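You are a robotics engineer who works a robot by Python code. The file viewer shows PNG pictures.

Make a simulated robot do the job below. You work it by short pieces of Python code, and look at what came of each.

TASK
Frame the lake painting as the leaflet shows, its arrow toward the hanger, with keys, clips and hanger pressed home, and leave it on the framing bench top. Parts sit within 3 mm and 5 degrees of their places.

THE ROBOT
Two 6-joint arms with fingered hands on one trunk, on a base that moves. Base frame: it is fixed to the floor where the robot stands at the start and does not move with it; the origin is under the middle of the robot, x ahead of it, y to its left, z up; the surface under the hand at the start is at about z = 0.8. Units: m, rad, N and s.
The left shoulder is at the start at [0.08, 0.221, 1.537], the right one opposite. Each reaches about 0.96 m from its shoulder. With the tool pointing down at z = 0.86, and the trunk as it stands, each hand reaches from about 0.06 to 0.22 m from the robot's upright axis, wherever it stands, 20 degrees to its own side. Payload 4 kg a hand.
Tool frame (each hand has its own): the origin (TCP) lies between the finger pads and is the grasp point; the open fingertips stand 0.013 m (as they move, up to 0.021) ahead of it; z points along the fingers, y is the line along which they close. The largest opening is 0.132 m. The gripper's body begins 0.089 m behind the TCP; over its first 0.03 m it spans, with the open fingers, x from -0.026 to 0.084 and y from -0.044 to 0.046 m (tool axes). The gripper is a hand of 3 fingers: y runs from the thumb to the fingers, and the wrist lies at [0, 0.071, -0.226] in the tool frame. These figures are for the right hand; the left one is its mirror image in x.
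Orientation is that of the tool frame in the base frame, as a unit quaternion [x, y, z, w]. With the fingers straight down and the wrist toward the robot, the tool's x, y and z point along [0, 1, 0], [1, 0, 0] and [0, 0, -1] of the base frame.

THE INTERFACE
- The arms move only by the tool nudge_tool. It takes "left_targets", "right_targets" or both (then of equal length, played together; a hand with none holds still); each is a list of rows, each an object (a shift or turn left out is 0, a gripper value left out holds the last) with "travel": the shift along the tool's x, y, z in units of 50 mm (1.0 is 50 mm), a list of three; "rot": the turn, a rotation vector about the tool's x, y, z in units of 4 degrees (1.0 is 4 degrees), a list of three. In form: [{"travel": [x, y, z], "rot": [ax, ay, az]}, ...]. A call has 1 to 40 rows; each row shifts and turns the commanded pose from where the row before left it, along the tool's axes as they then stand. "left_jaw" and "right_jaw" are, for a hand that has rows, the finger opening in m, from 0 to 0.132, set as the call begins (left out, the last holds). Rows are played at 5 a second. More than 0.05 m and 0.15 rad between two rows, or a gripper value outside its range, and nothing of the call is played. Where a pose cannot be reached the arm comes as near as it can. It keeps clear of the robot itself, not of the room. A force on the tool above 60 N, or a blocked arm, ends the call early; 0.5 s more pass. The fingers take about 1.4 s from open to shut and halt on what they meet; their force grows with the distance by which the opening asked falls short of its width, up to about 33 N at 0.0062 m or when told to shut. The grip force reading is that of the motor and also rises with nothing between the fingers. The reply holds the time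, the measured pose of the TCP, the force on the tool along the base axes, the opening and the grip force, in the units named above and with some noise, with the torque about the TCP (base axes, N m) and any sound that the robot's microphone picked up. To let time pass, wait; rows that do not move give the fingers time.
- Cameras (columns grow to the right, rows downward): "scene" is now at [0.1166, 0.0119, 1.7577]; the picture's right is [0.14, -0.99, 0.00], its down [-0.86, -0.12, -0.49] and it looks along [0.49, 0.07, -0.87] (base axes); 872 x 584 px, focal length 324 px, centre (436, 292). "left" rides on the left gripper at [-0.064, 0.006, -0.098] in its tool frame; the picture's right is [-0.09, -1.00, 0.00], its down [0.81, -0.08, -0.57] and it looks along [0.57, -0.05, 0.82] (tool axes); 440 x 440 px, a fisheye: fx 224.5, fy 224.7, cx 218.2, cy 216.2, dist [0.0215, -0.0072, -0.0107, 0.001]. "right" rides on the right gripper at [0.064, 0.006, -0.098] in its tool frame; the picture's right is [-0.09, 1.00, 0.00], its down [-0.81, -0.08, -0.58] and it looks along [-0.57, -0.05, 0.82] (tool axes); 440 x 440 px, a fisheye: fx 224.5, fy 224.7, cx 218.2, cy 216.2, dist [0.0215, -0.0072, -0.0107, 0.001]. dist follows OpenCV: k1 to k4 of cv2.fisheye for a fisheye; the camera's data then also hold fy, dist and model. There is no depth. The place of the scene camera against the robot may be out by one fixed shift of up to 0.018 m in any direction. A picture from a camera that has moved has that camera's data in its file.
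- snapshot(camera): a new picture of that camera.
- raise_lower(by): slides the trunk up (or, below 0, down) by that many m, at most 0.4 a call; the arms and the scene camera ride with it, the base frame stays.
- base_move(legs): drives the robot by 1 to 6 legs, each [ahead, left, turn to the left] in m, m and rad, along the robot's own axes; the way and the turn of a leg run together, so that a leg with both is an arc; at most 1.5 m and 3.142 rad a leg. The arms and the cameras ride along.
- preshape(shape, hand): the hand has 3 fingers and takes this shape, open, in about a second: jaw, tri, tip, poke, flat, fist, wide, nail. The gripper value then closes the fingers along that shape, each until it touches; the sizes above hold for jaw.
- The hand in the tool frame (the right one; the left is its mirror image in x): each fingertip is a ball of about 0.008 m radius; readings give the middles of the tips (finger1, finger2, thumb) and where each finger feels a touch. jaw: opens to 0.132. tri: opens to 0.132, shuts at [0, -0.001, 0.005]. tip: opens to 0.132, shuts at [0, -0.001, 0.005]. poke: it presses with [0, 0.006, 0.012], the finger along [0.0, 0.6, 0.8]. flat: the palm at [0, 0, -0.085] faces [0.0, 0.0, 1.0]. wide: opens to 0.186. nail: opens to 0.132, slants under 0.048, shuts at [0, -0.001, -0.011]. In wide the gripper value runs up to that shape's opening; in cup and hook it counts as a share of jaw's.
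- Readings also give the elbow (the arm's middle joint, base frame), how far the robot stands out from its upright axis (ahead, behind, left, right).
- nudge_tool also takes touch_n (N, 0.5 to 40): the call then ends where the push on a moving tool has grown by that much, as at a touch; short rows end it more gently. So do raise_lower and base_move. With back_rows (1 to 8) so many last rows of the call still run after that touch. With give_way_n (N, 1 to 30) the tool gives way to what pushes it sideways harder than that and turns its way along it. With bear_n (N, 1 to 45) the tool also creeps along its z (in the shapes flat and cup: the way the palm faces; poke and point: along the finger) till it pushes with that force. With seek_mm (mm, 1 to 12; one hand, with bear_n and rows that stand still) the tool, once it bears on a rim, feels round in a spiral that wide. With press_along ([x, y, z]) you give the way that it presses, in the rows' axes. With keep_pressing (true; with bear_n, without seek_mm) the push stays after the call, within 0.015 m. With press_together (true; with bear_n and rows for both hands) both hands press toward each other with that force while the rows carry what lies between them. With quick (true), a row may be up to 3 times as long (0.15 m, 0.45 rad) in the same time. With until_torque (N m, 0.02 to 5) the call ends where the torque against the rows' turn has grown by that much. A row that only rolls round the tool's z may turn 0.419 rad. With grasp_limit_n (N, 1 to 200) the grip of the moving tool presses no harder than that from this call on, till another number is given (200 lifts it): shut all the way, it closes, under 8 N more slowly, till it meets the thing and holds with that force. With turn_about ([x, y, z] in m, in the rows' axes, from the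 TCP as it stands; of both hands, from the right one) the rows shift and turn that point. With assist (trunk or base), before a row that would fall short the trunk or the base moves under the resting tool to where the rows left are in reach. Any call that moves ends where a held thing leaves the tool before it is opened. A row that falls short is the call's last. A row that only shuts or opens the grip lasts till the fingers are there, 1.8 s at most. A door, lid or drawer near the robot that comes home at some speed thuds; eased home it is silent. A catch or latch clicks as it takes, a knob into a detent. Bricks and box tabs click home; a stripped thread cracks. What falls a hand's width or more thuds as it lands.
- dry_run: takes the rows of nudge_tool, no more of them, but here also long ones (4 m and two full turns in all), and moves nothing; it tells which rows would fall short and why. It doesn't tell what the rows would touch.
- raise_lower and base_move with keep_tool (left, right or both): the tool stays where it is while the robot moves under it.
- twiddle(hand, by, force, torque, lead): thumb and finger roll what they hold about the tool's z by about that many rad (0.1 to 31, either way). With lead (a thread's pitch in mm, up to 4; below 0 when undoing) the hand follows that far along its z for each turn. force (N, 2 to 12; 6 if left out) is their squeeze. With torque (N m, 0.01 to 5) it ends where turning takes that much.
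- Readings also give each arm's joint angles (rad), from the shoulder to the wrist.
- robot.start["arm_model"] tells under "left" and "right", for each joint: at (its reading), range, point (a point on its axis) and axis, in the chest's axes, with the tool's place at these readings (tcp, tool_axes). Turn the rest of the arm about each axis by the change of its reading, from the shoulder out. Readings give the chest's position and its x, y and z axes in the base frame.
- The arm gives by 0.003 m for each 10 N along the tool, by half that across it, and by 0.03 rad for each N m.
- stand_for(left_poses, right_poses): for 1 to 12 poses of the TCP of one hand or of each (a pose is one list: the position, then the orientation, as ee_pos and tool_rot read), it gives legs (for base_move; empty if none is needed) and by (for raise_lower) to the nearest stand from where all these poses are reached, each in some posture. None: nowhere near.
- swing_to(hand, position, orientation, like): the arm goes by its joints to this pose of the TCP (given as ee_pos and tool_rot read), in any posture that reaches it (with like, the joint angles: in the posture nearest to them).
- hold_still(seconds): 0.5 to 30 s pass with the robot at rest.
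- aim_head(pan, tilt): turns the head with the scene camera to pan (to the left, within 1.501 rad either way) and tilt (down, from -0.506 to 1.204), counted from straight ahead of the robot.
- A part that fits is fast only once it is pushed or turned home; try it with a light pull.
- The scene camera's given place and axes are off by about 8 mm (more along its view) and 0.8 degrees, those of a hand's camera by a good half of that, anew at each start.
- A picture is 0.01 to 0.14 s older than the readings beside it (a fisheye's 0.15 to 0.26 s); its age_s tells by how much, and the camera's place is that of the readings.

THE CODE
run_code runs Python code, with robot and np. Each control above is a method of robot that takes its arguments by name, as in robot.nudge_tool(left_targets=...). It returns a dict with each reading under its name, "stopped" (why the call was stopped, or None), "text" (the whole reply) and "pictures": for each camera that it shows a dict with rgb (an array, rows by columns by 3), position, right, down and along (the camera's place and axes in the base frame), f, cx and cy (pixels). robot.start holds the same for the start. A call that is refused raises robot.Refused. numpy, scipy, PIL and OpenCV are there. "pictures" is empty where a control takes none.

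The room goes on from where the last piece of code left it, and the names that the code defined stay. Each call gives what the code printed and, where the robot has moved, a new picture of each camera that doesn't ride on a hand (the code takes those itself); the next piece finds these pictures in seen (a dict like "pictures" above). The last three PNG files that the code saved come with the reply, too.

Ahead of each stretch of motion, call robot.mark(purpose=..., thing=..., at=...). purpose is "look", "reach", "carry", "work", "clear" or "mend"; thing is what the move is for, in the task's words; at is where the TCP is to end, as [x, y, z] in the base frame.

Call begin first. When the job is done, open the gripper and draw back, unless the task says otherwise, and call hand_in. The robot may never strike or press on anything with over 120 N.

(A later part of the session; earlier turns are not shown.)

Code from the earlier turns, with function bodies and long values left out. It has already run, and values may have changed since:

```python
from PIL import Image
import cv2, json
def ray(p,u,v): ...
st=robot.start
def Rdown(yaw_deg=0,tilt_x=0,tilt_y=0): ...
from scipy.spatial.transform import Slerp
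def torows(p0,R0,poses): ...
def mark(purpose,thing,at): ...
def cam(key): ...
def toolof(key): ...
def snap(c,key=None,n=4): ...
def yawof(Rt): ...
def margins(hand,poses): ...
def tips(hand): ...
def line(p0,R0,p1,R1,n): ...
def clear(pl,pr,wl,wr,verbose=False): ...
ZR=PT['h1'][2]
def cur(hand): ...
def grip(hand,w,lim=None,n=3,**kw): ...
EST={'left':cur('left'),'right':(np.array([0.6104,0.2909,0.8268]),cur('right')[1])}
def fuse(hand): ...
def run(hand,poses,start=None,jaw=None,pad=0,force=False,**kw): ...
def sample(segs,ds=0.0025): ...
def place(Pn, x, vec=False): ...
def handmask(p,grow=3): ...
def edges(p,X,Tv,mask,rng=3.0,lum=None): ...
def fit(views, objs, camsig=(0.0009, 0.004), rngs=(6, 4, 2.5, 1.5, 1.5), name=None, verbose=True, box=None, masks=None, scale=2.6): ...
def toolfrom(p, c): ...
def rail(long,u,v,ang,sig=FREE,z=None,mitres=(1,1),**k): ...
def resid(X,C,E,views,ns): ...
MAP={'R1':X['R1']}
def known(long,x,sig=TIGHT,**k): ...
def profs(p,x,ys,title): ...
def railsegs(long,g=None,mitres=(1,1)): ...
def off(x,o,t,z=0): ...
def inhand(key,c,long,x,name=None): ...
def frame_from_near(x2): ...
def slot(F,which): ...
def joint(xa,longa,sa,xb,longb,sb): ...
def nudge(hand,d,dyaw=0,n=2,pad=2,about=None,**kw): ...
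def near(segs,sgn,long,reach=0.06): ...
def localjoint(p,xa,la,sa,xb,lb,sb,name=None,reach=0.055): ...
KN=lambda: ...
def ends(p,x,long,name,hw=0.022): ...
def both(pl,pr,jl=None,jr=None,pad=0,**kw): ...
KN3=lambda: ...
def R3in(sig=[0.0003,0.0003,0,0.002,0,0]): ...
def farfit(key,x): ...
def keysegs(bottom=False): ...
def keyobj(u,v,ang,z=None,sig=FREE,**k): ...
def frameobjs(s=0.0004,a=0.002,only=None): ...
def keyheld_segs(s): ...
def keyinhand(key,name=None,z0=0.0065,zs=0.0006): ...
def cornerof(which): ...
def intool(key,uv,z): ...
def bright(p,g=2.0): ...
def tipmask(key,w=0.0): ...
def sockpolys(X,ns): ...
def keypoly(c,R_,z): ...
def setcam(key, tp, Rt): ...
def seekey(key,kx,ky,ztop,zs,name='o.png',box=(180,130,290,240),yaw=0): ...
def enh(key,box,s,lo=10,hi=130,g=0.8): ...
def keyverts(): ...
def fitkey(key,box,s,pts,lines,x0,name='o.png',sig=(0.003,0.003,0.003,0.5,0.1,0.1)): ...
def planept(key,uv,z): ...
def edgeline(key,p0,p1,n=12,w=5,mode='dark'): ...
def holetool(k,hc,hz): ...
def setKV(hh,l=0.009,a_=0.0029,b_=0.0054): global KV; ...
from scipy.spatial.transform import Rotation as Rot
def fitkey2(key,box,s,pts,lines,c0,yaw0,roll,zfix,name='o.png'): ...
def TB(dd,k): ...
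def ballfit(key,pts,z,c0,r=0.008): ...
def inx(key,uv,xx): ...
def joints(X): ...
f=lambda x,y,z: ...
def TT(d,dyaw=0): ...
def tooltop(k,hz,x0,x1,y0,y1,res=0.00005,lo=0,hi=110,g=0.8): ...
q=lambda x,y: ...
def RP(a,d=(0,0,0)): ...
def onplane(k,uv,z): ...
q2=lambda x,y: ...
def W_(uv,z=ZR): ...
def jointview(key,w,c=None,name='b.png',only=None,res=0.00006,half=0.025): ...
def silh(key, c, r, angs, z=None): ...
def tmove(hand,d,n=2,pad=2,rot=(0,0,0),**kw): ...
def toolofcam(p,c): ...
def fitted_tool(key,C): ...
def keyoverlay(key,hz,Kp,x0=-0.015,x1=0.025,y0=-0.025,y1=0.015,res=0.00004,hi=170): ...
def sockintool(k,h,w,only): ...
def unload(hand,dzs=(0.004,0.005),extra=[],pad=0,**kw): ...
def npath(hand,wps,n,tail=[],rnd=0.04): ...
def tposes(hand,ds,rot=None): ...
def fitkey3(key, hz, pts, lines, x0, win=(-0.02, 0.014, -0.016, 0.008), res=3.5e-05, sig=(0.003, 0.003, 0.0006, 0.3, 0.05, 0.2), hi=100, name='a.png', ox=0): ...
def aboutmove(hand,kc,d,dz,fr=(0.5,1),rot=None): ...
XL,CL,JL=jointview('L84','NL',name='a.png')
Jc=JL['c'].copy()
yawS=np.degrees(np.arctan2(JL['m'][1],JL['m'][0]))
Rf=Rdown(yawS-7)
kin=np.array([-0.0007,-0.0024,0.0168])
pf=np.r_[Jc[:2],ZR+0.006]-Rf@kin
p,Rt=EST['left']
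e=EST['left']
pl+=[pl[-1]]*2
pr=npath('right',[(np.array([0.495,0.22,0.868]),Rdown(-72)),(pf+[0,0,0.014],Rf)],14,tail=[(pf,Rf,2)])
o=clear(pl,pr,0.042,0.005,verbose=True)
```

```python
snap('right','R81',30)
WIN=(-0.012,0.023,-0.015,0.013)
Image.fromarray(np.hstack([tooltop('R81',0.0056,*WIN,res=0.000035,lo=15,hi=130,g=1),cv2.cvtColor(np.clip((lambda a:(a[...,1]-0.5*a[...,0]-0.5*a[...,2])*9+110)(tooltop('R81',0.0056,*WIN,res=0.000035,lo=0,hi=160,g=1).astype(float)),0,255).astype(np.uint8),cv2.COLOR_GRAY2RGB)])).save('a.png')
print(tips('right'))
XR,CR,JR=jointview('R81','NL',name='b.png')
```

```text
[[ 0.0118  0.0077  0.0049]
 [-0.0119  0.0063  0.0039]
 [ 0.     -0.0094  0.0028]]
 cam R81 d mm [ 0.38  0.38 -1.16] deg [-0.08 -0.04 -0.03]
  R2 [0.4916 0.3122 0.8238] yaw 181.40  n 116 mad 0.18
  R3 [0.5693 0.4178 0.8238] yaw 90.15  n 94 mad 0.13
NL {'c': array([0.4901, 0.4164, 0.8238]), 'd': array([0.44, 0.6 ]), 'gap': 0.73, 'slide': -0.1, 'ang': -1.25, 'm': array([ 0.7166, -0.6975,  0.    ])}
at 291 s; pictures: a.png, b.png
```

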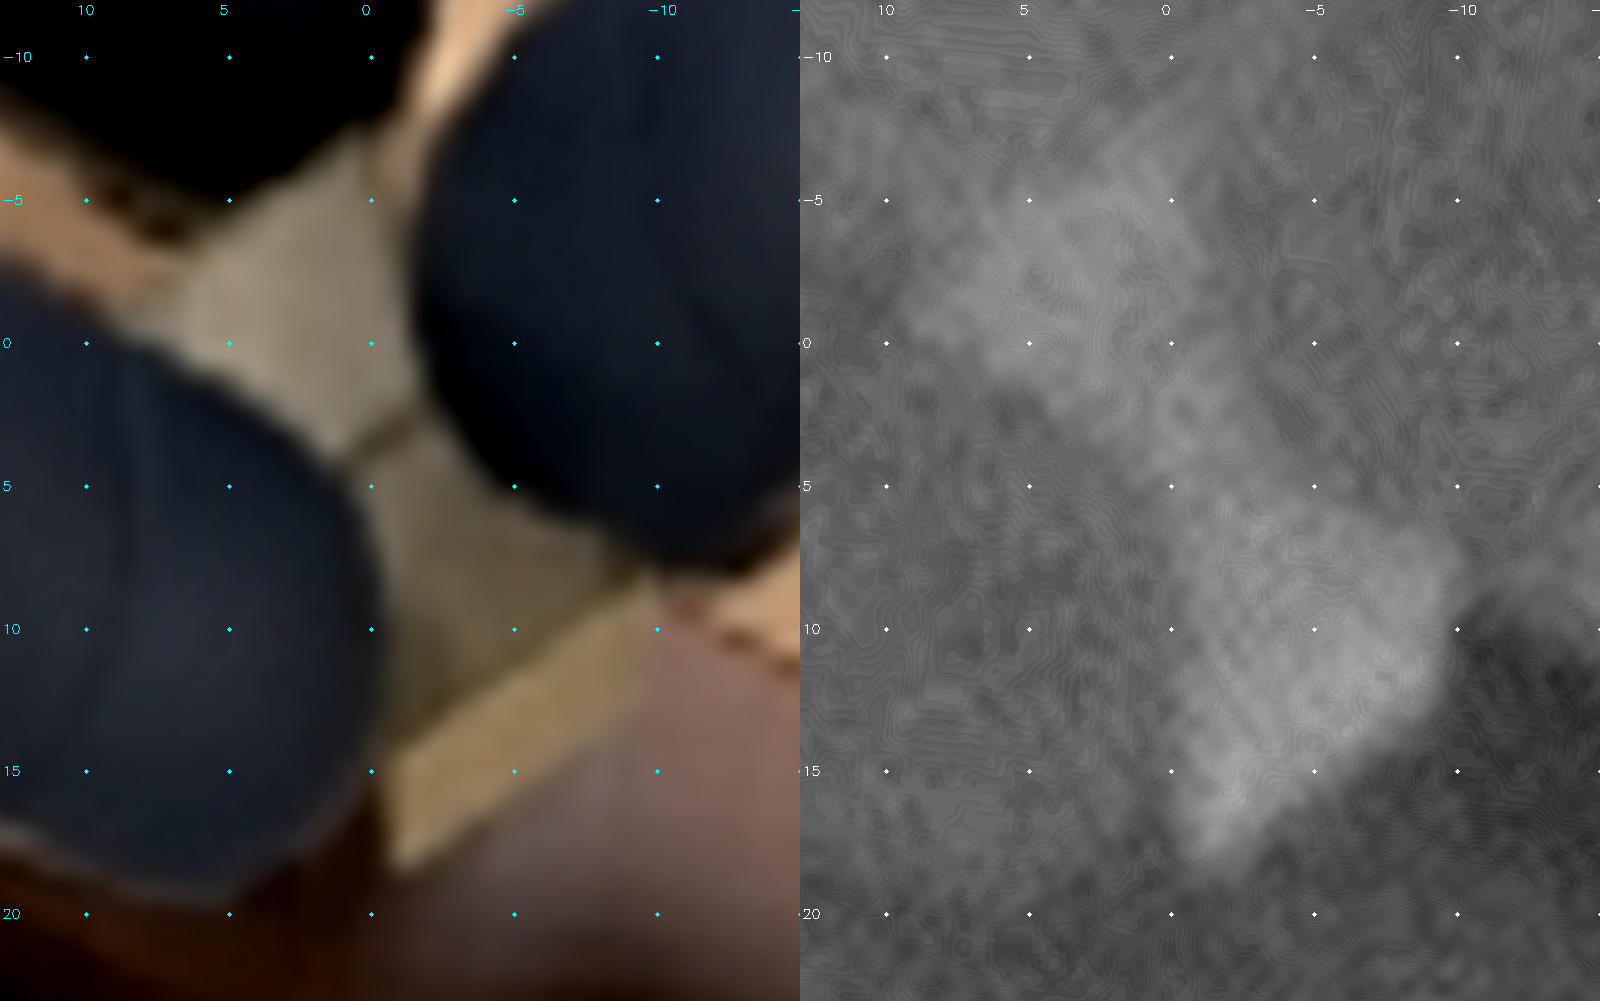

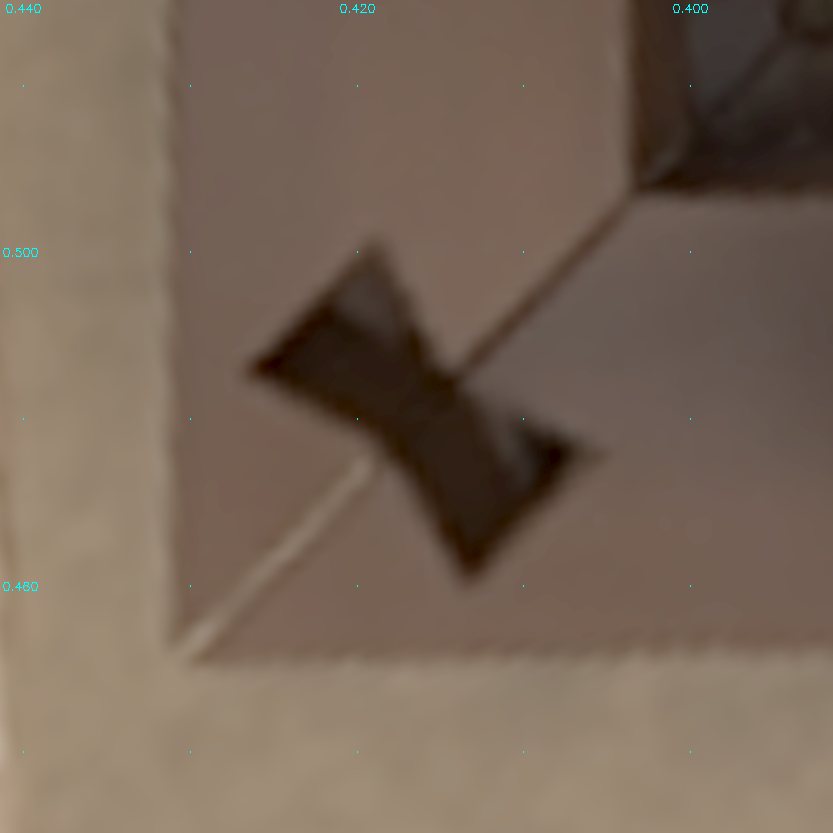

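```python
A_=lambda *a:np.array(a)
xk,foot=fitkey3('R81',0.0056,[(0,A_(362,128)),(2,A_(655,575)),(3,A_(380,758)),(9,A_(398,880)),(8,A_(635,705))],[((0,5),[(200,250),(300,175)]),((0,1),[(385,260),(408,360)]),((1,4),[(350,455),(410,415)]),((8,9),[(480,825),(570,760)]),((2,3),[(470,700),(560,640)])],[0.003,-0.001,0.0106,0,0,-0.55],win=WIN,sig=(0.003,0.003,0.001,0.3,0.3,0.3),hi=140)
Rkey=Rot.from_rotvec(xk[3:]).as_matrix(); print('key z in tool',Rkey[:,2].round(3),'tilt',np.degrees(np.arccos(Rkey[2,2])))
Jc=JR['c'].copy(); yawS=np.degrees(np.arctan2(JR['m'][1],JR['m'][0]))
Rfull=Rdown(yawS)@Rkey.T; print('hand yaw',yawof(Rfull),Rfull[:,2].round(3))
T=tips('right')
for f in (1,0.6,0):
    Rz_=Rdown(yawof(Rfull)); Rh=Slerp([0,1],Rot.from_matrix([Rz_,Rfull]))(f).as_matrix()
    pf=np.r_[Jc[:2],ZR]-Rh@foot
    nails=[(pf+Rh@(t+[dx,np.sign(t[1])*0.002,0.0101+(0.001 if t[1]<0 else 0)]))[2]-ZR for t in T for dx in(-0.004,0.004)]
    print(f,pf.round(4),'nails above rim',(np.array(nails)*1e3).round(1),margins('right',[(pf,Rh)])); clear([EST['left']],[(pf,Rh)],0.042,0.002)
```

```text
centre [ 4.04 -0.24  9.88] rot [  6.4  -0.3 -33.7] foot [ 3.84 -0.81 15.34] res [-1.7  1.2 -1.2 -0.7 -0.2  1.1 -0.6  0.4  0.4  0.2  0.   0.1 -1.  -2.6 -1.  -0.4  0.6  0.6  0.1  0.9  0.3  0.3 -0.7  0.4 -0.  -0.1]
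key z in tool [-0.038 -0.104  0.994] tilt 6.338408561947877
hand yaw -78.09291295990776 [ 0.059 -0.094 -0.994]
1 [0.4857 0.4162 0.839 ] nails above rim [1.6 1.9 1.5 1.8 0.  0.3] (0.392, 0.4)
clear: arms 0.019 sheetsL 0.385 sheetsR 0.219 leaflet 0.314 lowL 0.897 lowR 0.825
0.6 [0.486  0.4157 0.8391] nails above rim [1.1 1.3 1.5 1.6 0.6 0.8] (0.401, 0.38)
clear: arms 0.029 sheetsL 0.385 sheetsR 0.208 leaflet 0.311 lowL 0.897 lowR 0.826
0 [0.4866 0.4148 0.8392] nails above rim [0.3 0.3 1.3 1.3 1.4 1.4] (0.409, 0.39)
clear: arms 0.045 sheetsL 0.385 sheetsR 0.192 leaflet 0.307 lowL 0.897 lowR 0.826
at 291 s; pictures: a.png
```

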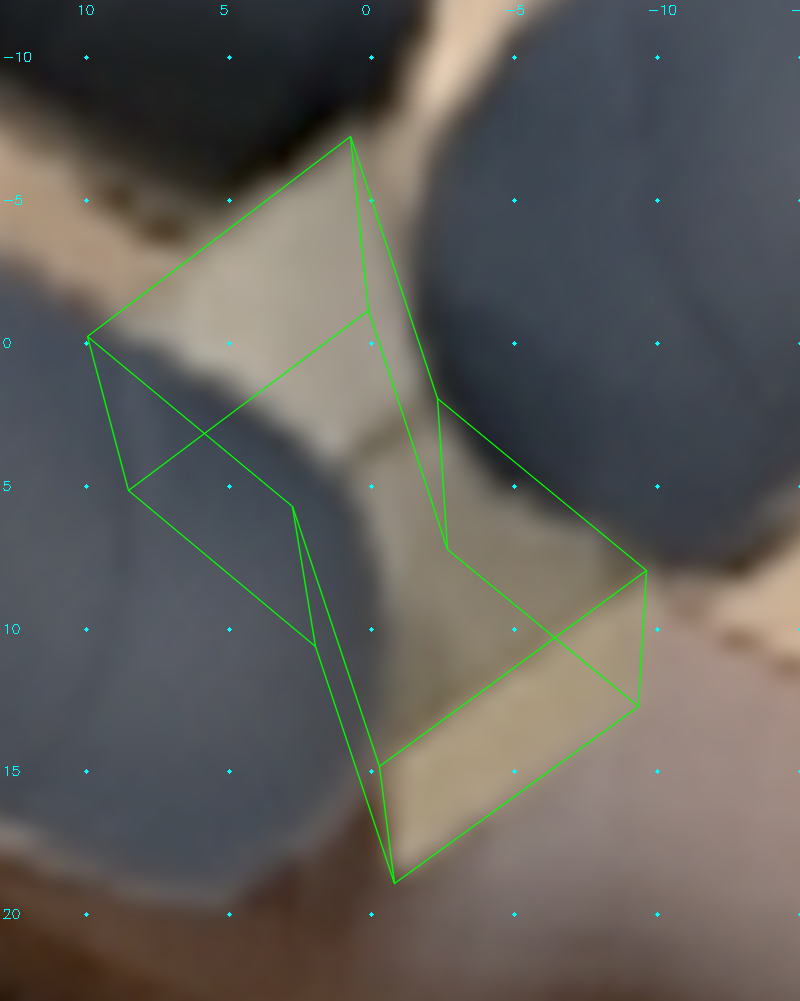

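```python
Rh=Slerp([0,1],Rot.from_matrix([Rz_,Rfull]))(0.7).as_matrix()
flat=xk[:3]+Rkey@[0,0,0.0065]
pf=np.r_[Jc[:2],ZR+0.005]-Rh@flat
EST['left']=fuse('left'); EST['right']=fuse('right')
pl=line(*EST['left'],np.array([0.55,0.585,0.91]),Rdown(-135),3); pl+=[pl[-1]]*2
pr=npath('right',[(pf+[0,0,0.010],Rh)],5,tail=[(pf,Rh,2)])
o=clear(pl,pr,0.042,0.002); d=robot.dry_run(left_targets=torows(*EST['left'],pl),right_targets=torows(*EST['right'],pr)); print(d['text'][:300])
if o[0]>0.03 and 'every row is in reach' in d['text'] and 'short' not in d['text']:
    r=both(pl,pr,pad=3)
    snap('right','R82',24)
    hz=(Rh.T@(Jc-pf))[2]; print(hz)
    Image.fromarray(np.hstack([tooltop('R82',0.0056,*WIN,res=0.000035,lo=5,hi=130,g=0.9),tooltop('R82',hz,*WIN,res=0.000035,lo=3,hi=70)])).save('b.png')
    sockintool('R82',hz,'NL',['R2','R3'])
```

```text
clear: arms 0.031 sheetsL 0.367 sheetsR 0.164 leaflet 0.299 lowL 0.895 lowR 0.831
every row is in reach
left fingertips at the last pose, as now bent (base frame): [[0.452, 0.628, 0.904], [0.47, 0.613, 0.905], [0.498, 0.666, 0.906]]
right fingertips at the last pose, as now bent (base frame): [[0.45, 0.465, 0.841], [0.426, 0.46, 0.841], [0.433, 0.478, 0.842]]
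t 293.2 stopped None
  | right_touch: [[0.0095, 0.0018, 0.0051], -, [0.005, -0.0045, 0.0037]]
left pos [0.5488 0.5835 0.9101] yaw -135.24 z [ 0.0045  0.0001 -1.    ] F [-0.2 -0.6 -0.4] T [-0.04  0.    0.01] w 0.042 g 0.1 q [ 0.38 -0.22  1.92 -0.29 -1.06 -2.68]
   fused [0.5497 0.5838 0.9102] err mm [-0.3 -1.2  0.2] deg [-0.03 -0.2  -0.27]
right pos [0.4882 0.4165 0.845 ] yaw -78.11 z [ 0.0447 -0.058  -0.9973] F [-0.4 -0.2  0.3] T [ 0.02 -0.01  0.  ] w 0.0021 g 4.4 q [-0.95  0.25  1.22  0.51 -1.05  2.14]
   fused [0.4873 0.4158 0.8442] err mm [ 1.4 -0.  -0.9] deg [ 0.43 -0.24  0.03]
0.02132143326190263
R82 free z [ 1.68 -2.47 19.  ] at h [ 0.44 -2.64 21.32] yaw 33.90
at 293 s; pictures: scene, b.png
```

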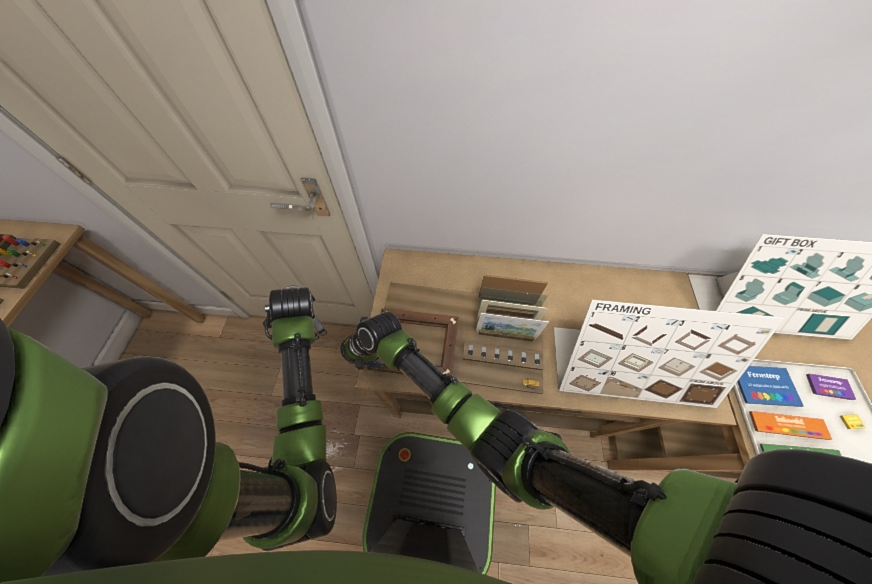

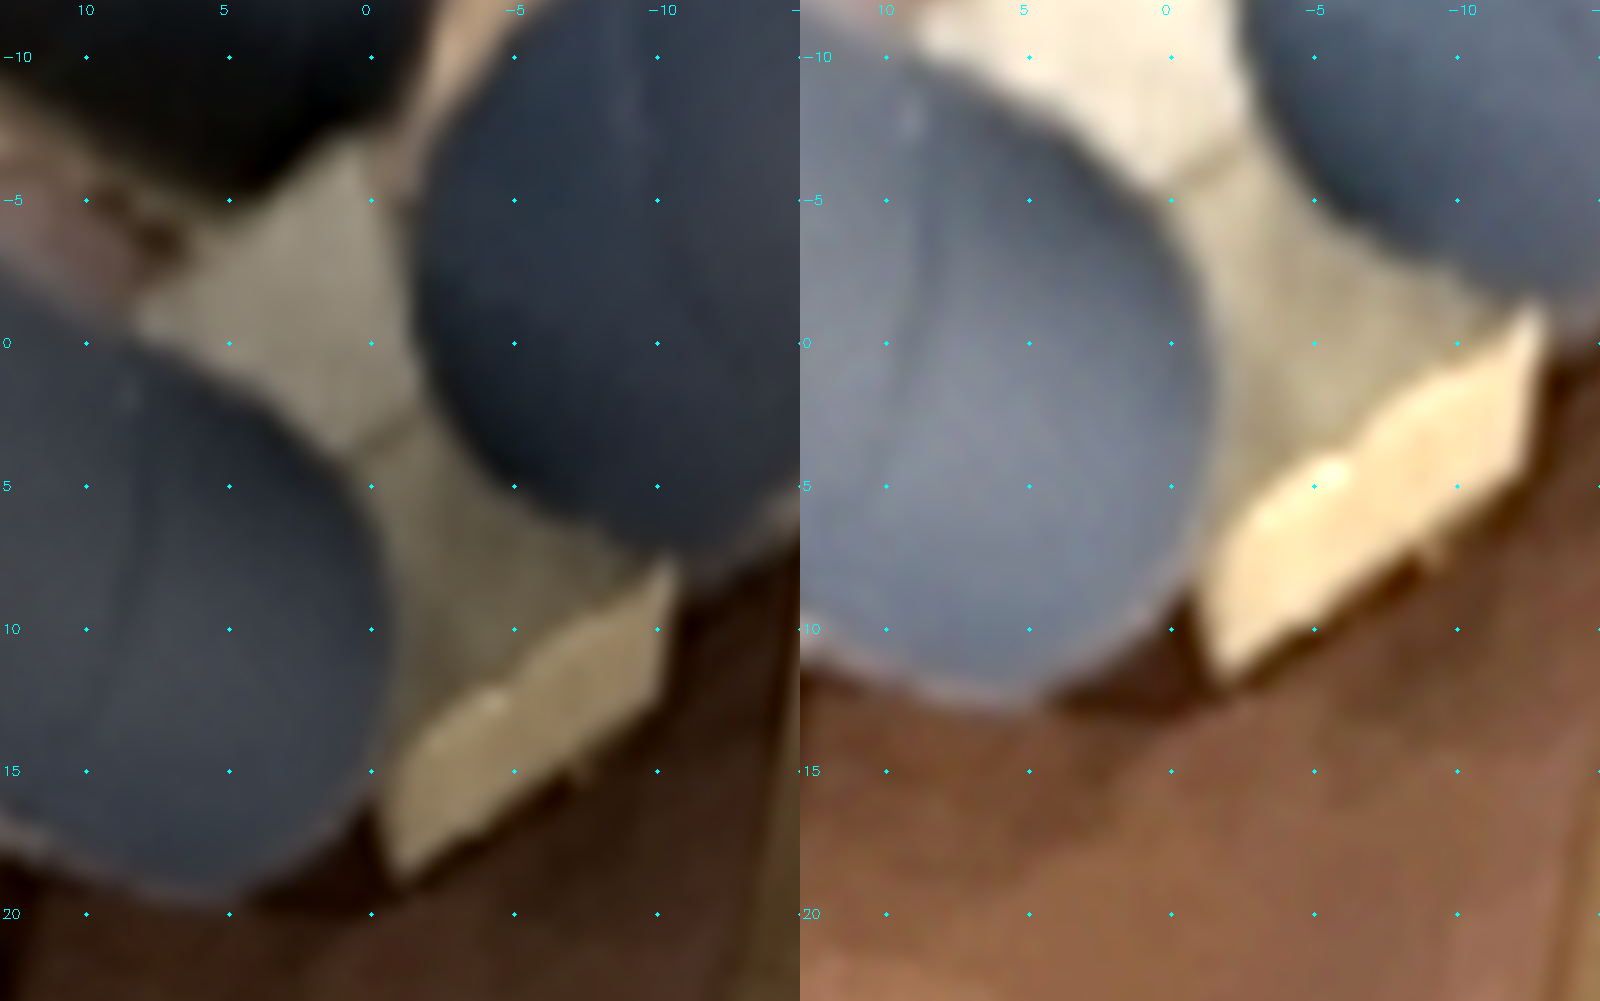

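```python
xk,foot=fitkey3('R82',0.0056,[(0,A_(358,130)),(2,A_(672,560)),(3,A_(382,765)),(9,A_(398,886)),(8,A_(658,698))],[((0,5),[(170,262),(290,175)]),((0,1),[(385,260),(408,360)]),((1,4),[(350,455),(410,418)]),((8,9),[(480,828),(610,738)]),((2,3),[(460,712),(600,610)])],xk,win=WIN,sig=(0.003,0.003,0.0005,0.3,0.3,0.3),hi=140)
Rkey=Rot.from_rotvec(xk[3:]).as_matrix(); flat=xk[:3]+Rkey@[0,0,0.0062]; print(flat*1e3,np.degrees(np.arctan2(Rkey[1,0],Rkey[0,0])))
s2=sockintool('R82',0.0209,'NL',['R2','R3'])
p,Rt=EST['right']; dW=Rt@(s2-flat); print('socket - foot (W)',dW*1e3)
dyaw=np.degrees(np.arctan2(Rkey[1,0],Rkey[0,0]))+33.9
poses=[]
for f,dz in((0.8,0.5),(1,1)):
    R2_=Rot.from_euler('z',dyaw*f,degrees=True).as_matrix()@Rt
    poses.append((p+Rt@flat+[dW[0]*f,dW[1]*f,(dW[2]+0.0015)*dz]-R2_@flat,R2_))
print(dyaw)
r=run('right',poses,pad=4)
snap('right','R83',24)
hz=flat[2]+0.0015
Image.fromarray(np.hstack([tooltop('R83',0.0056,*WIN,res=0.000035,lo=5,hi=130,g=0.9),tooltop('R83',hz,*WIN,res=0.000035,lo=3,hi=70)])).save('b.png')
sockintool('R83',hz,'NL',['R2','R3'])
```

```text
centre [ 4.47 -0.35  9.07] rot [  7.5  -0.1 -34.6] foot [ 4.25 -1.02 14.53] res [-1.6  0.4 -2.8  0.5  0.4  0.3  0.9 -0.3 -1.4  0.3 -1.5 -0.4 -1.  -2.8 -1.1  0.2  0.2  1.2  0.3  0.9  0.1 -0.  -1.6  0.1  0.  -0. ]
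[ 4.2207 -1.1078 15.2232] -34.475022973018746
R82 free z [ 1.68 -2.47 19.  ] at h [ 0.67 -2.61 20.9 ] yaw 33.90
socket - foot (W) [-3.5276  0.3944 -5.875 ]
-0.575022973018747
t 294.4 stopped None rows 6 margin 0.428
  | right_touch: [[0.0095, 0.0017, 0.0049], -, [0.0057, -0.0039, 0.0046]]
right pos [0.483  0.417  0.8414] yaw -78.69 z [ 0.0425 -0.0602 -0.9973] F [-0.6 -0.2 -0.4] T [ 0.01  0.01 -0.01] w 0.0021 g 4.2 q [-0.96  0.25  1.21  0.5  -1.03  2.15]
   fused [0.4826 0.4164 0.8411] err mm [-0.8  0.2  1. ] deg [-0.07  0.11  0.02]
R83 free z [ 5.84 -1.29 14.95] at h [ 4.93 -1.4  16.72] yaw 34.39
at 294 s; pictures: scene, a.png, b.png
```

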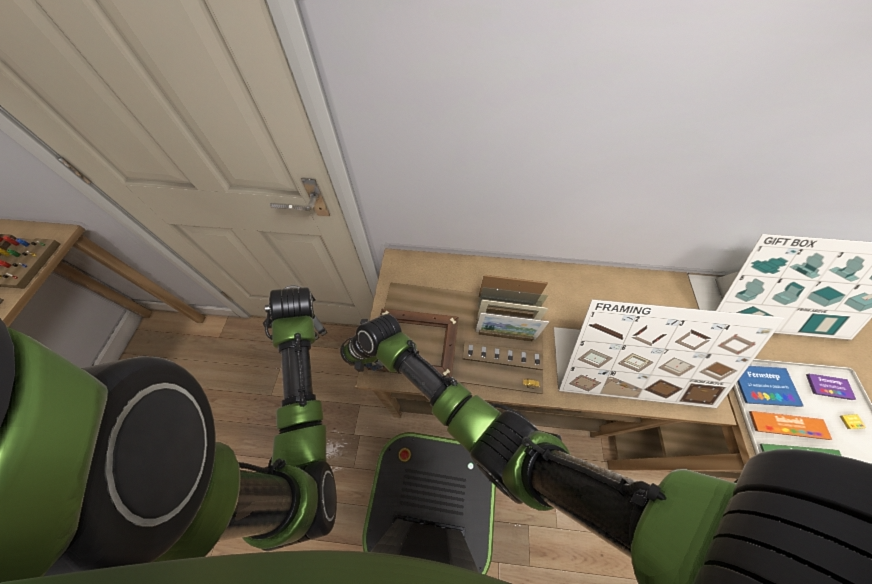

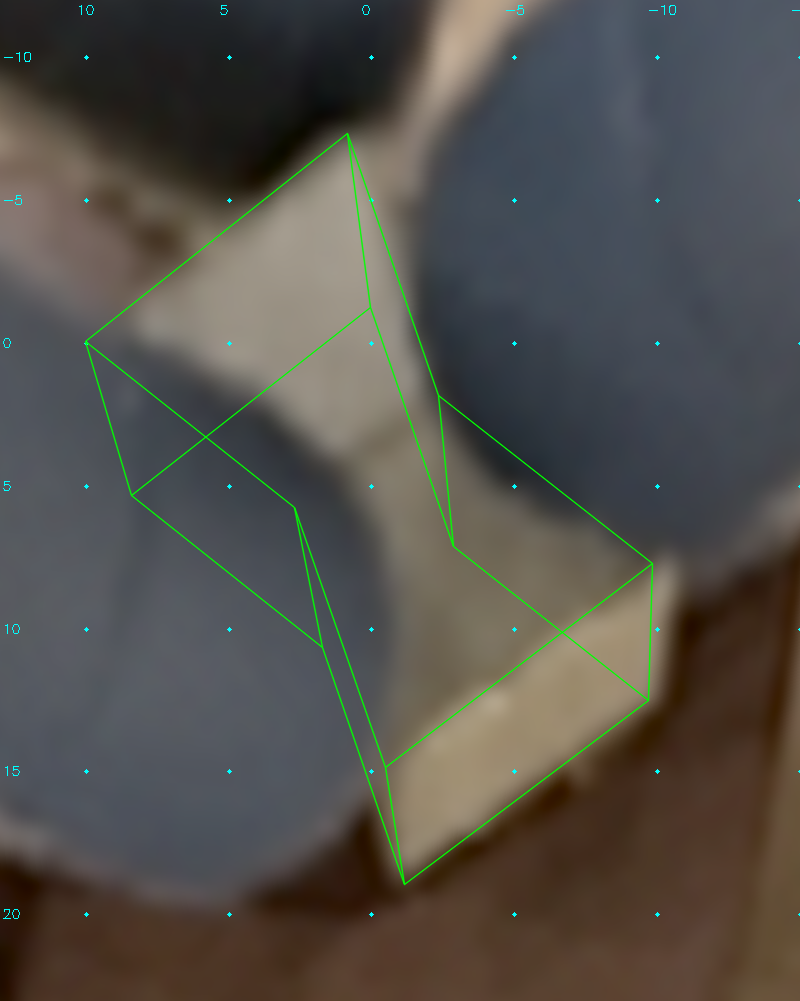

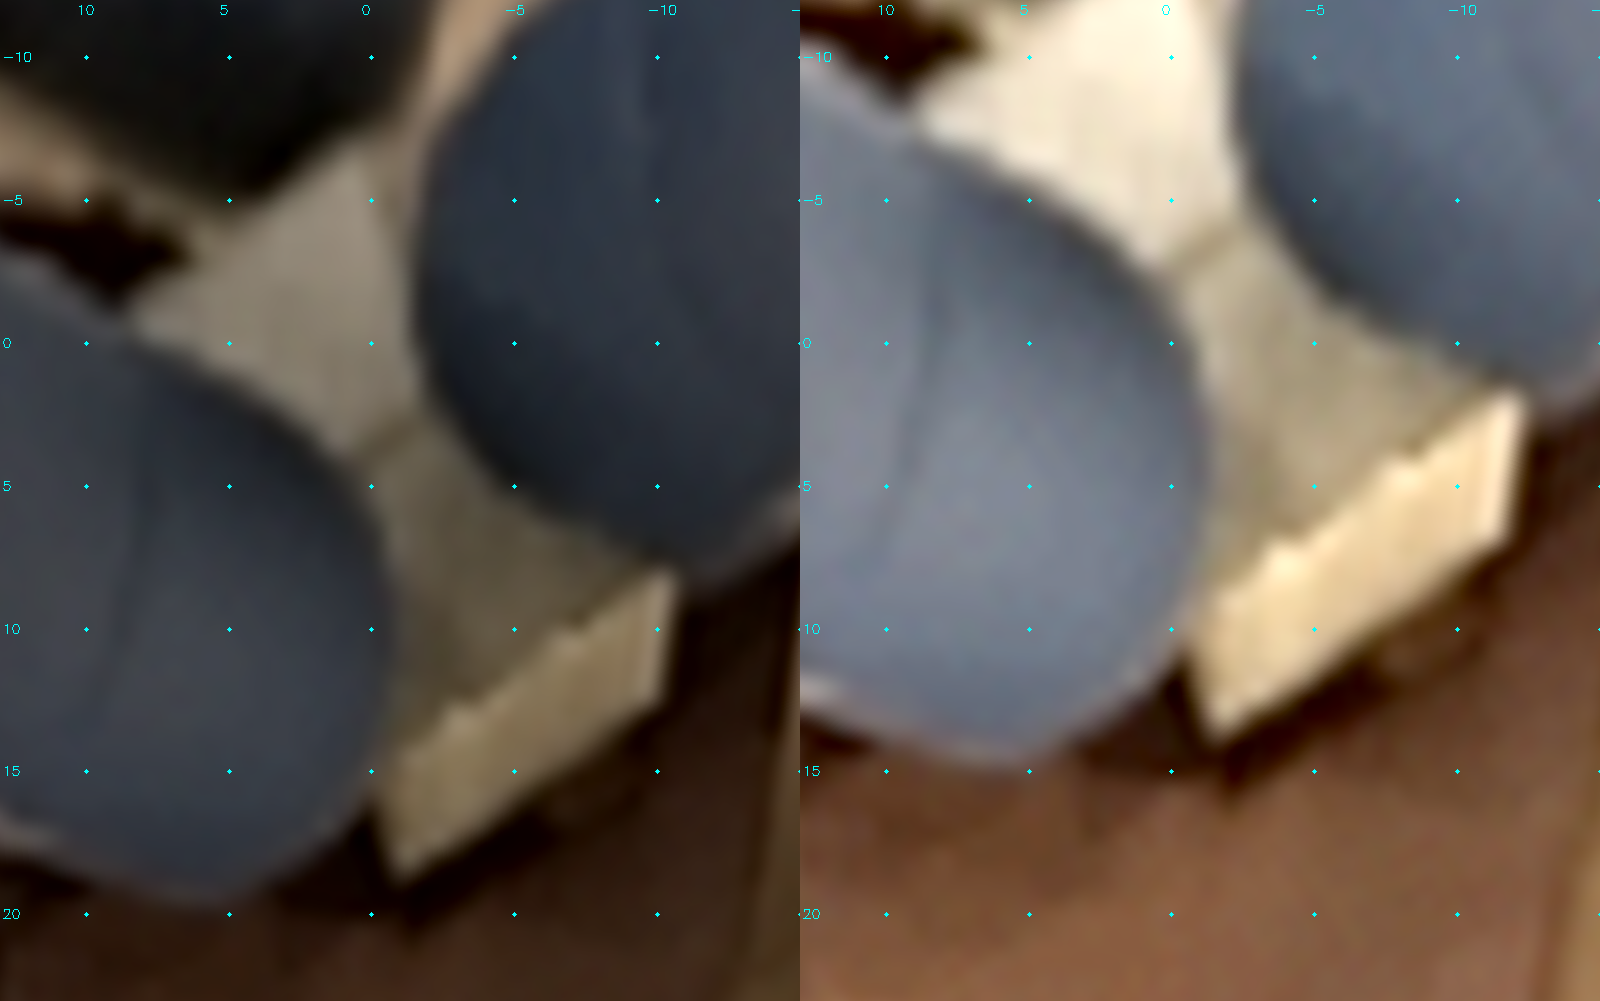

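```python
p,Rt=EST['right']; dW=Rt@[0.0008,-0.0001,0]; dW[2]=-0.0022
r=run('right',[(p+dW,Rt)],pad=4,touch_n=1.5); print(st['right_mean force'])
snap('right','R84',20)
hz=0.0149
Image.fromarray(np.hstack([tooltop(k,hz,-0.004,0.02,-0.016,0.004,res=0.00003,lo=3,hi=80) for k in('R83','R84')])).save('b.png')
sockintool('R84',hz,'NL',['R2','R3'])
```

```text
t 295.6 stopped None rows 5 margin 0.416
  | right_touch: [[0.0097, 0.0018, 0.005], -, [0.0028, -0.005, 0.0066]]
right pos [0.4841 0.4171 0.8391] yaw -78.69 z [ 0.0425 -0.0602 -0.9973] F [-0.2  0.4  0.1] T [ 0.01 -0.04  0.02] w 0.0021 g 3.9 q [-0.96  0.25  1.2   0.5  -1.03  2.14]
   fused [0.484  0.4167 0.8392] err mm [-0.1  0.2  1.3] deg [-0.03  0.01 -0.04]
[0.11, 0.14, 0.44]
R84 free z [ 5.04 -0.53 12.59] at h [ 3.8  -0.66 14.9 ] yaw 34.45
at 296 s; pictures: scene, b.png
```

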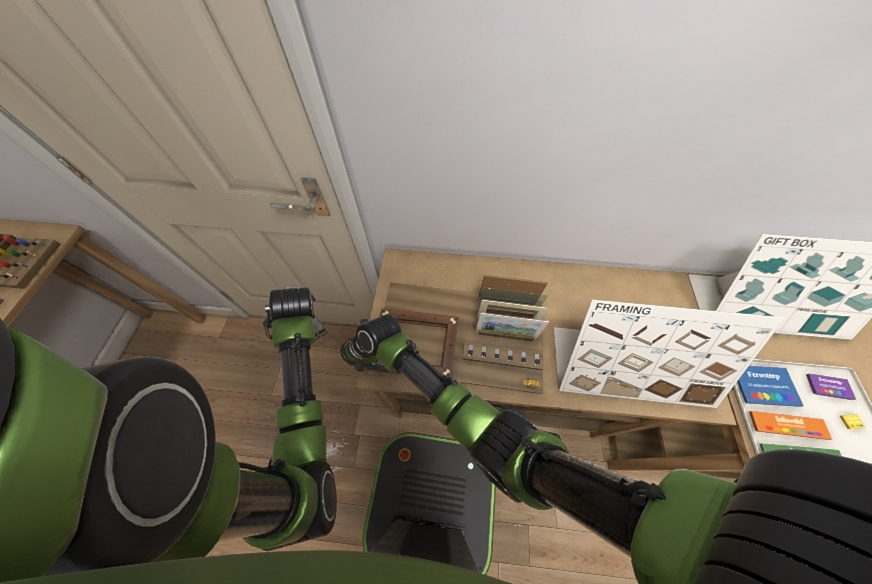

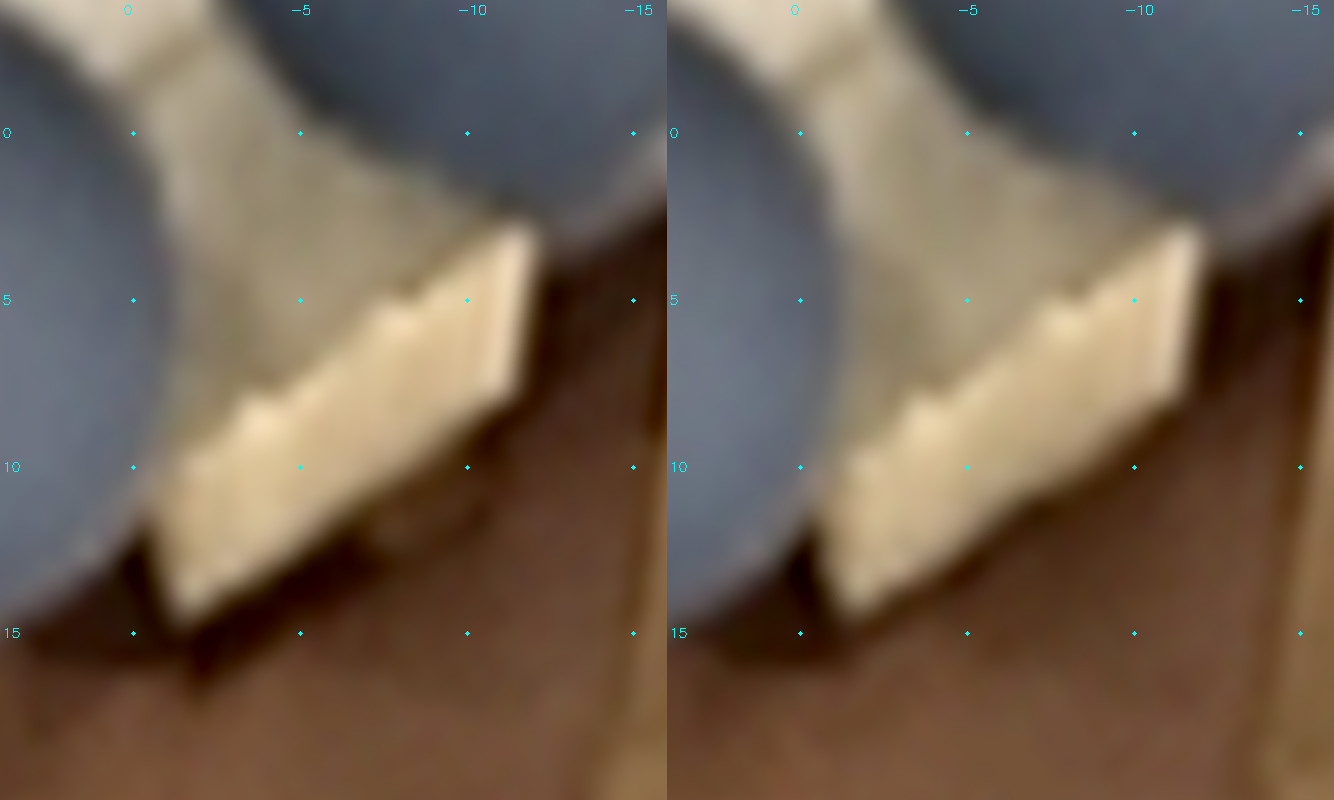

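```python
r=grip('right',0.014,n=3)
snap('right','R85',16)
Image.fromarray(tooltop('R85',0.0148,-0.018,0.02,-0.018,0.014,res=0.00004,lo=3,hi=110)).save('b.png')
sockintool('R85',0.0148,'NL',['R2','R3'])
```

```text
t 297.0 stopped None
  | right_touch: [-, -, [-0.0047, -0.0154, 0.0139]]
right pos [0.4839 0.417  0.8395] yaw -78.69 z [ 0.0425 -0.0602 -0.9973] F [ 0.4 -0.3  1. ] T [ 0.05 -0.02  0.  ] w 0.0137 g 0.1 q [-0.96  0.25  1.2   0.5  -1.03  2.14]
   tips [[0.0119, 0.0138, 0.0056], [-0.0116, 0.0108, 0.004], [-0.0001, -0.0158, 0.003]]
R85 free z [ 5.12 -0.89 12.74] at h [ 4.02 -1.02 14.8 ] yaw 34.44
at 297 s; pictures: scene, b.png
```

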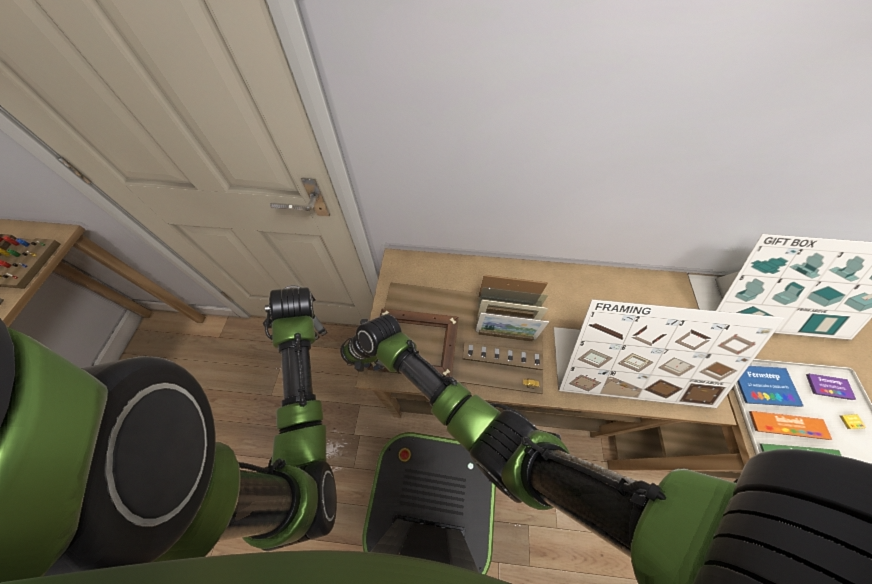

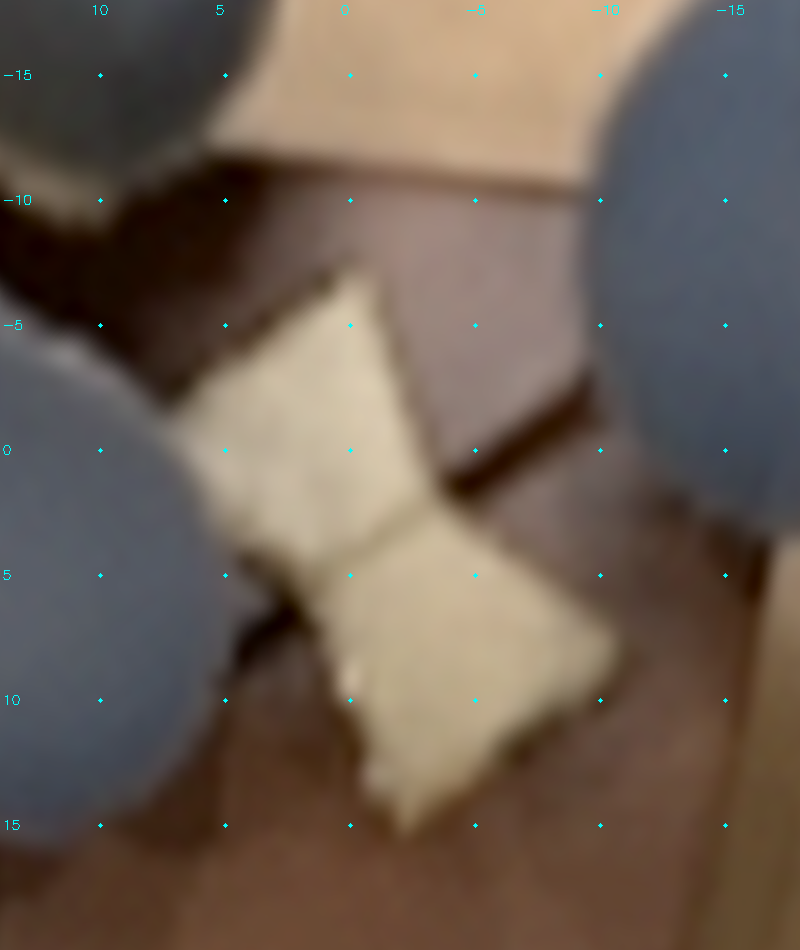

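```python
p,Rt=EST['right']; K=p+Rt@[0.004,-0.001,0.0148]
Rp=Rdown(-76,6,0)
if (Rp@[0,0.03,0])[2]<0: Rp=Rdown(-76,-6,0)
nail=np.array([0,-0.0168,0.0142])
p1=K+[0,0,0.0022]-Rp@nail
mark('work','bow-tie key',p1-[0,0,0.002])
poses=[(p+[0,0,0.004],Rt),(p1+[0,0,0.002],Rp),(p1,Rp)]
clear([EST['left']],[poses[-1]],0.042,0.014)
r=run('right',poses,pad=1)
snap('right','R86',4); sockintool('R86',0.0164,'NL',['R2','R3'])
r=run('right',[EST['right']]*9,bear_n=22,press_along=[float(x) for x in Rp.T@[0,0,-1]])
snap('right','R87',6)
Image.fromarray(np.hstack([tooltop(k,0.015,-0.025,0.02,-0.035,0.005,res=0.00006,hi=110) for k in('R86','R87')])).save('a.png')
```

```text
clear: arms 0.038 sheetsL 0.380 sheetsR 0.204 leaflet 0.308 lowL 0.897 lowR 0.827
t 298.1 stopped None rows 4 margin 0.41
right pos [0.4914 0.4041 0.8419] yaw -75.94 z [ 0.0247 -0.1025 -0.9944] F [-0.6 -0.5  0.1] T [-0.03  0.02  0.  ] w 0.0142 g 0.1 q [-0.92  0.27  1.19  0.5  -1.12  2.1 ]
   fused [0.4918 0.4032 0.8413] err mm [-0.4  0.6 -0.1] deg [-0.16  0.02  0.01]
R86 free z [  1.14 -17.05  14.17] at h [ -0.11 -17.51  16.4 ] yaw 31.77
t 300.5 stopped None rows 9 margin 0.41
  | right_touch: [-, -, [-0.0012, -0.0139, 0.0141]]
  | heard: snap
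right pos [0.4937 0.4066 0.8404] yaw -76.07 z [ 0.0218 -0.0907 -0.9956] F [-3.6 -2.7 25.2] T [0.28 0.17 0.05] w 0.0126 g 0.0 q [-0.92  0.28  1.16  0.52 -1.09  2.08]
   fused [0.4927 0.4062 0.8391] err mm [ 0.6  3.6 -2.2] deg [ 0.78  0.18 -0.09]
at 300 s; pictures: scene, a.png
```

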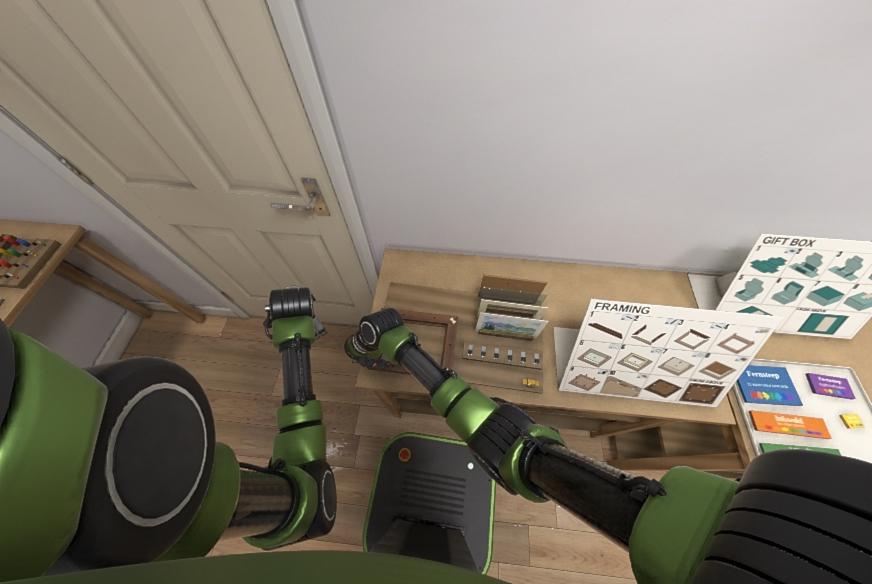

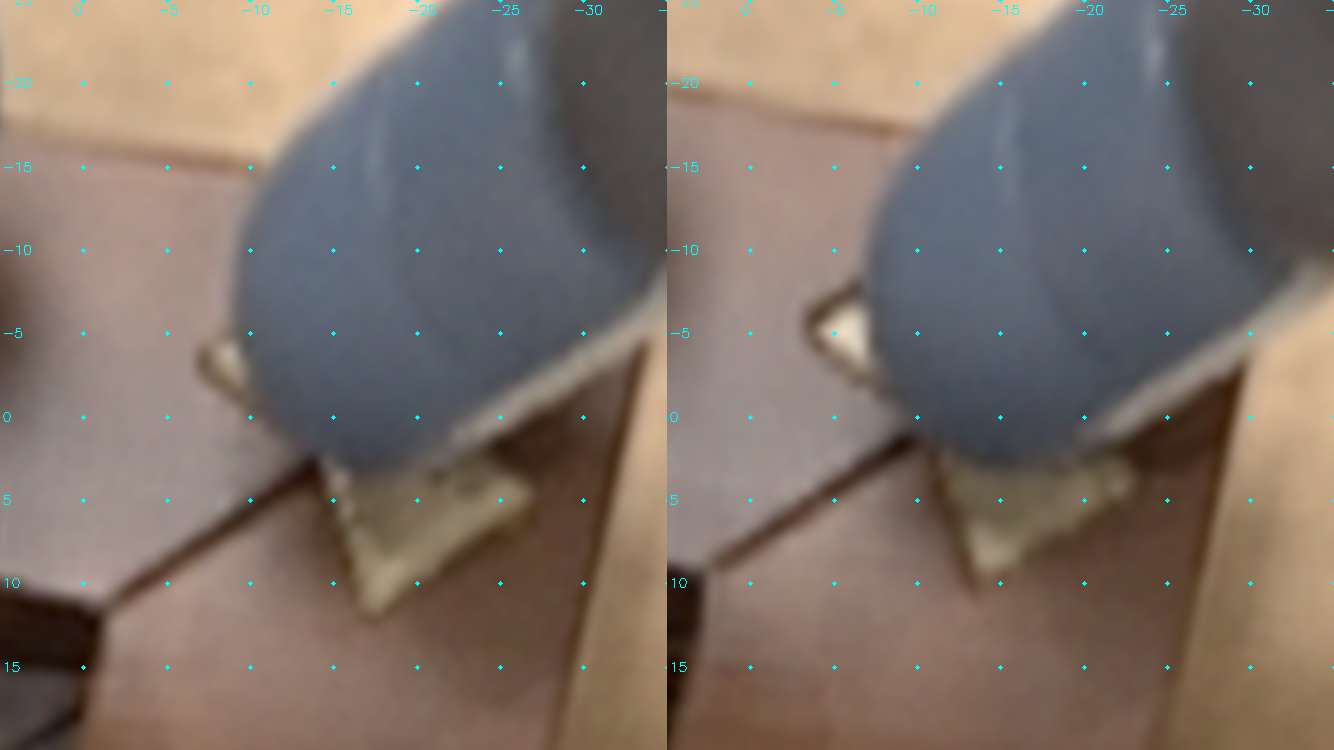

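```python
def onx(key,uv,x):
    tp,Rt=toolof(key); p=cam(key); o=Rt.T@(p['position']-tp); d=Rt.T@ray(p,*uv); return ((o+d*(x-o[0])/d[0])*1e3).round(1)
for key,pts in (('R77',dict(j1=(583,371),k1=(697,452),tk=(190,520))),('R58',dict(j1=(545,370),k1=(660,451),tk=(212,518))),('R72',dict(j1=(712,379),k1=(780,473),tk=(125,558)))):
    for n_,uv in pts.items():
        print(key,n_,[onx(key,np.array(uv)/2,x).tolist() for x in ((0.020,0.022) if n_!='tk' else (0.009,0.011))])
snap('left','L86',8); snap('scene','S34',6)
Image.fromarray(cam('L86')['rgb']).resize((880,880),Image.LANCZOS).save('a.png')
Image.fromarray(enh('S34',(440,255,580,375),7,0,255,1)).save('b.png')
Image.fromarray(np.hstack([enh('R41',(320,120,440,330),4.5,5,160),enh('L73',(220,300,340,420),7.875,5,160)])).save('c.png')
```

```text
R77 j1 [[20.0, 33.0, -12.7], [22.0, 31.7, -16.5]]
R77 k1 [[20.0, 45.0, -43.9], [22.0, 43.2, -46.2]]
R77 tk [[9.0, -50.9, -39.8], [11.0, -49.0, -41.9]]
R58 j1 [[20.0, 24.8, -11.1], [22.0, 23.9, -14.9]]
R58 k1 [[20.0, 38.3, -42.5], [22.0, 36.8, -45.0]]
R58 tk [[9.0, -45.6, -39.3], [11.0, -43.8, -41.4]]
R72 j1 [[20.0, 62.2, -19.6], [22.0, 59.6, -23.1]]
R72 k1 [[20.0, 58.5, -51.9], [22.0, 56.1, -54.0]]
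R72 tk [[9.0, -63.0, -50.8], [11.0, -60.6, -52.5]]
at 300 s; pictures: a.png, b.png, c.png
```

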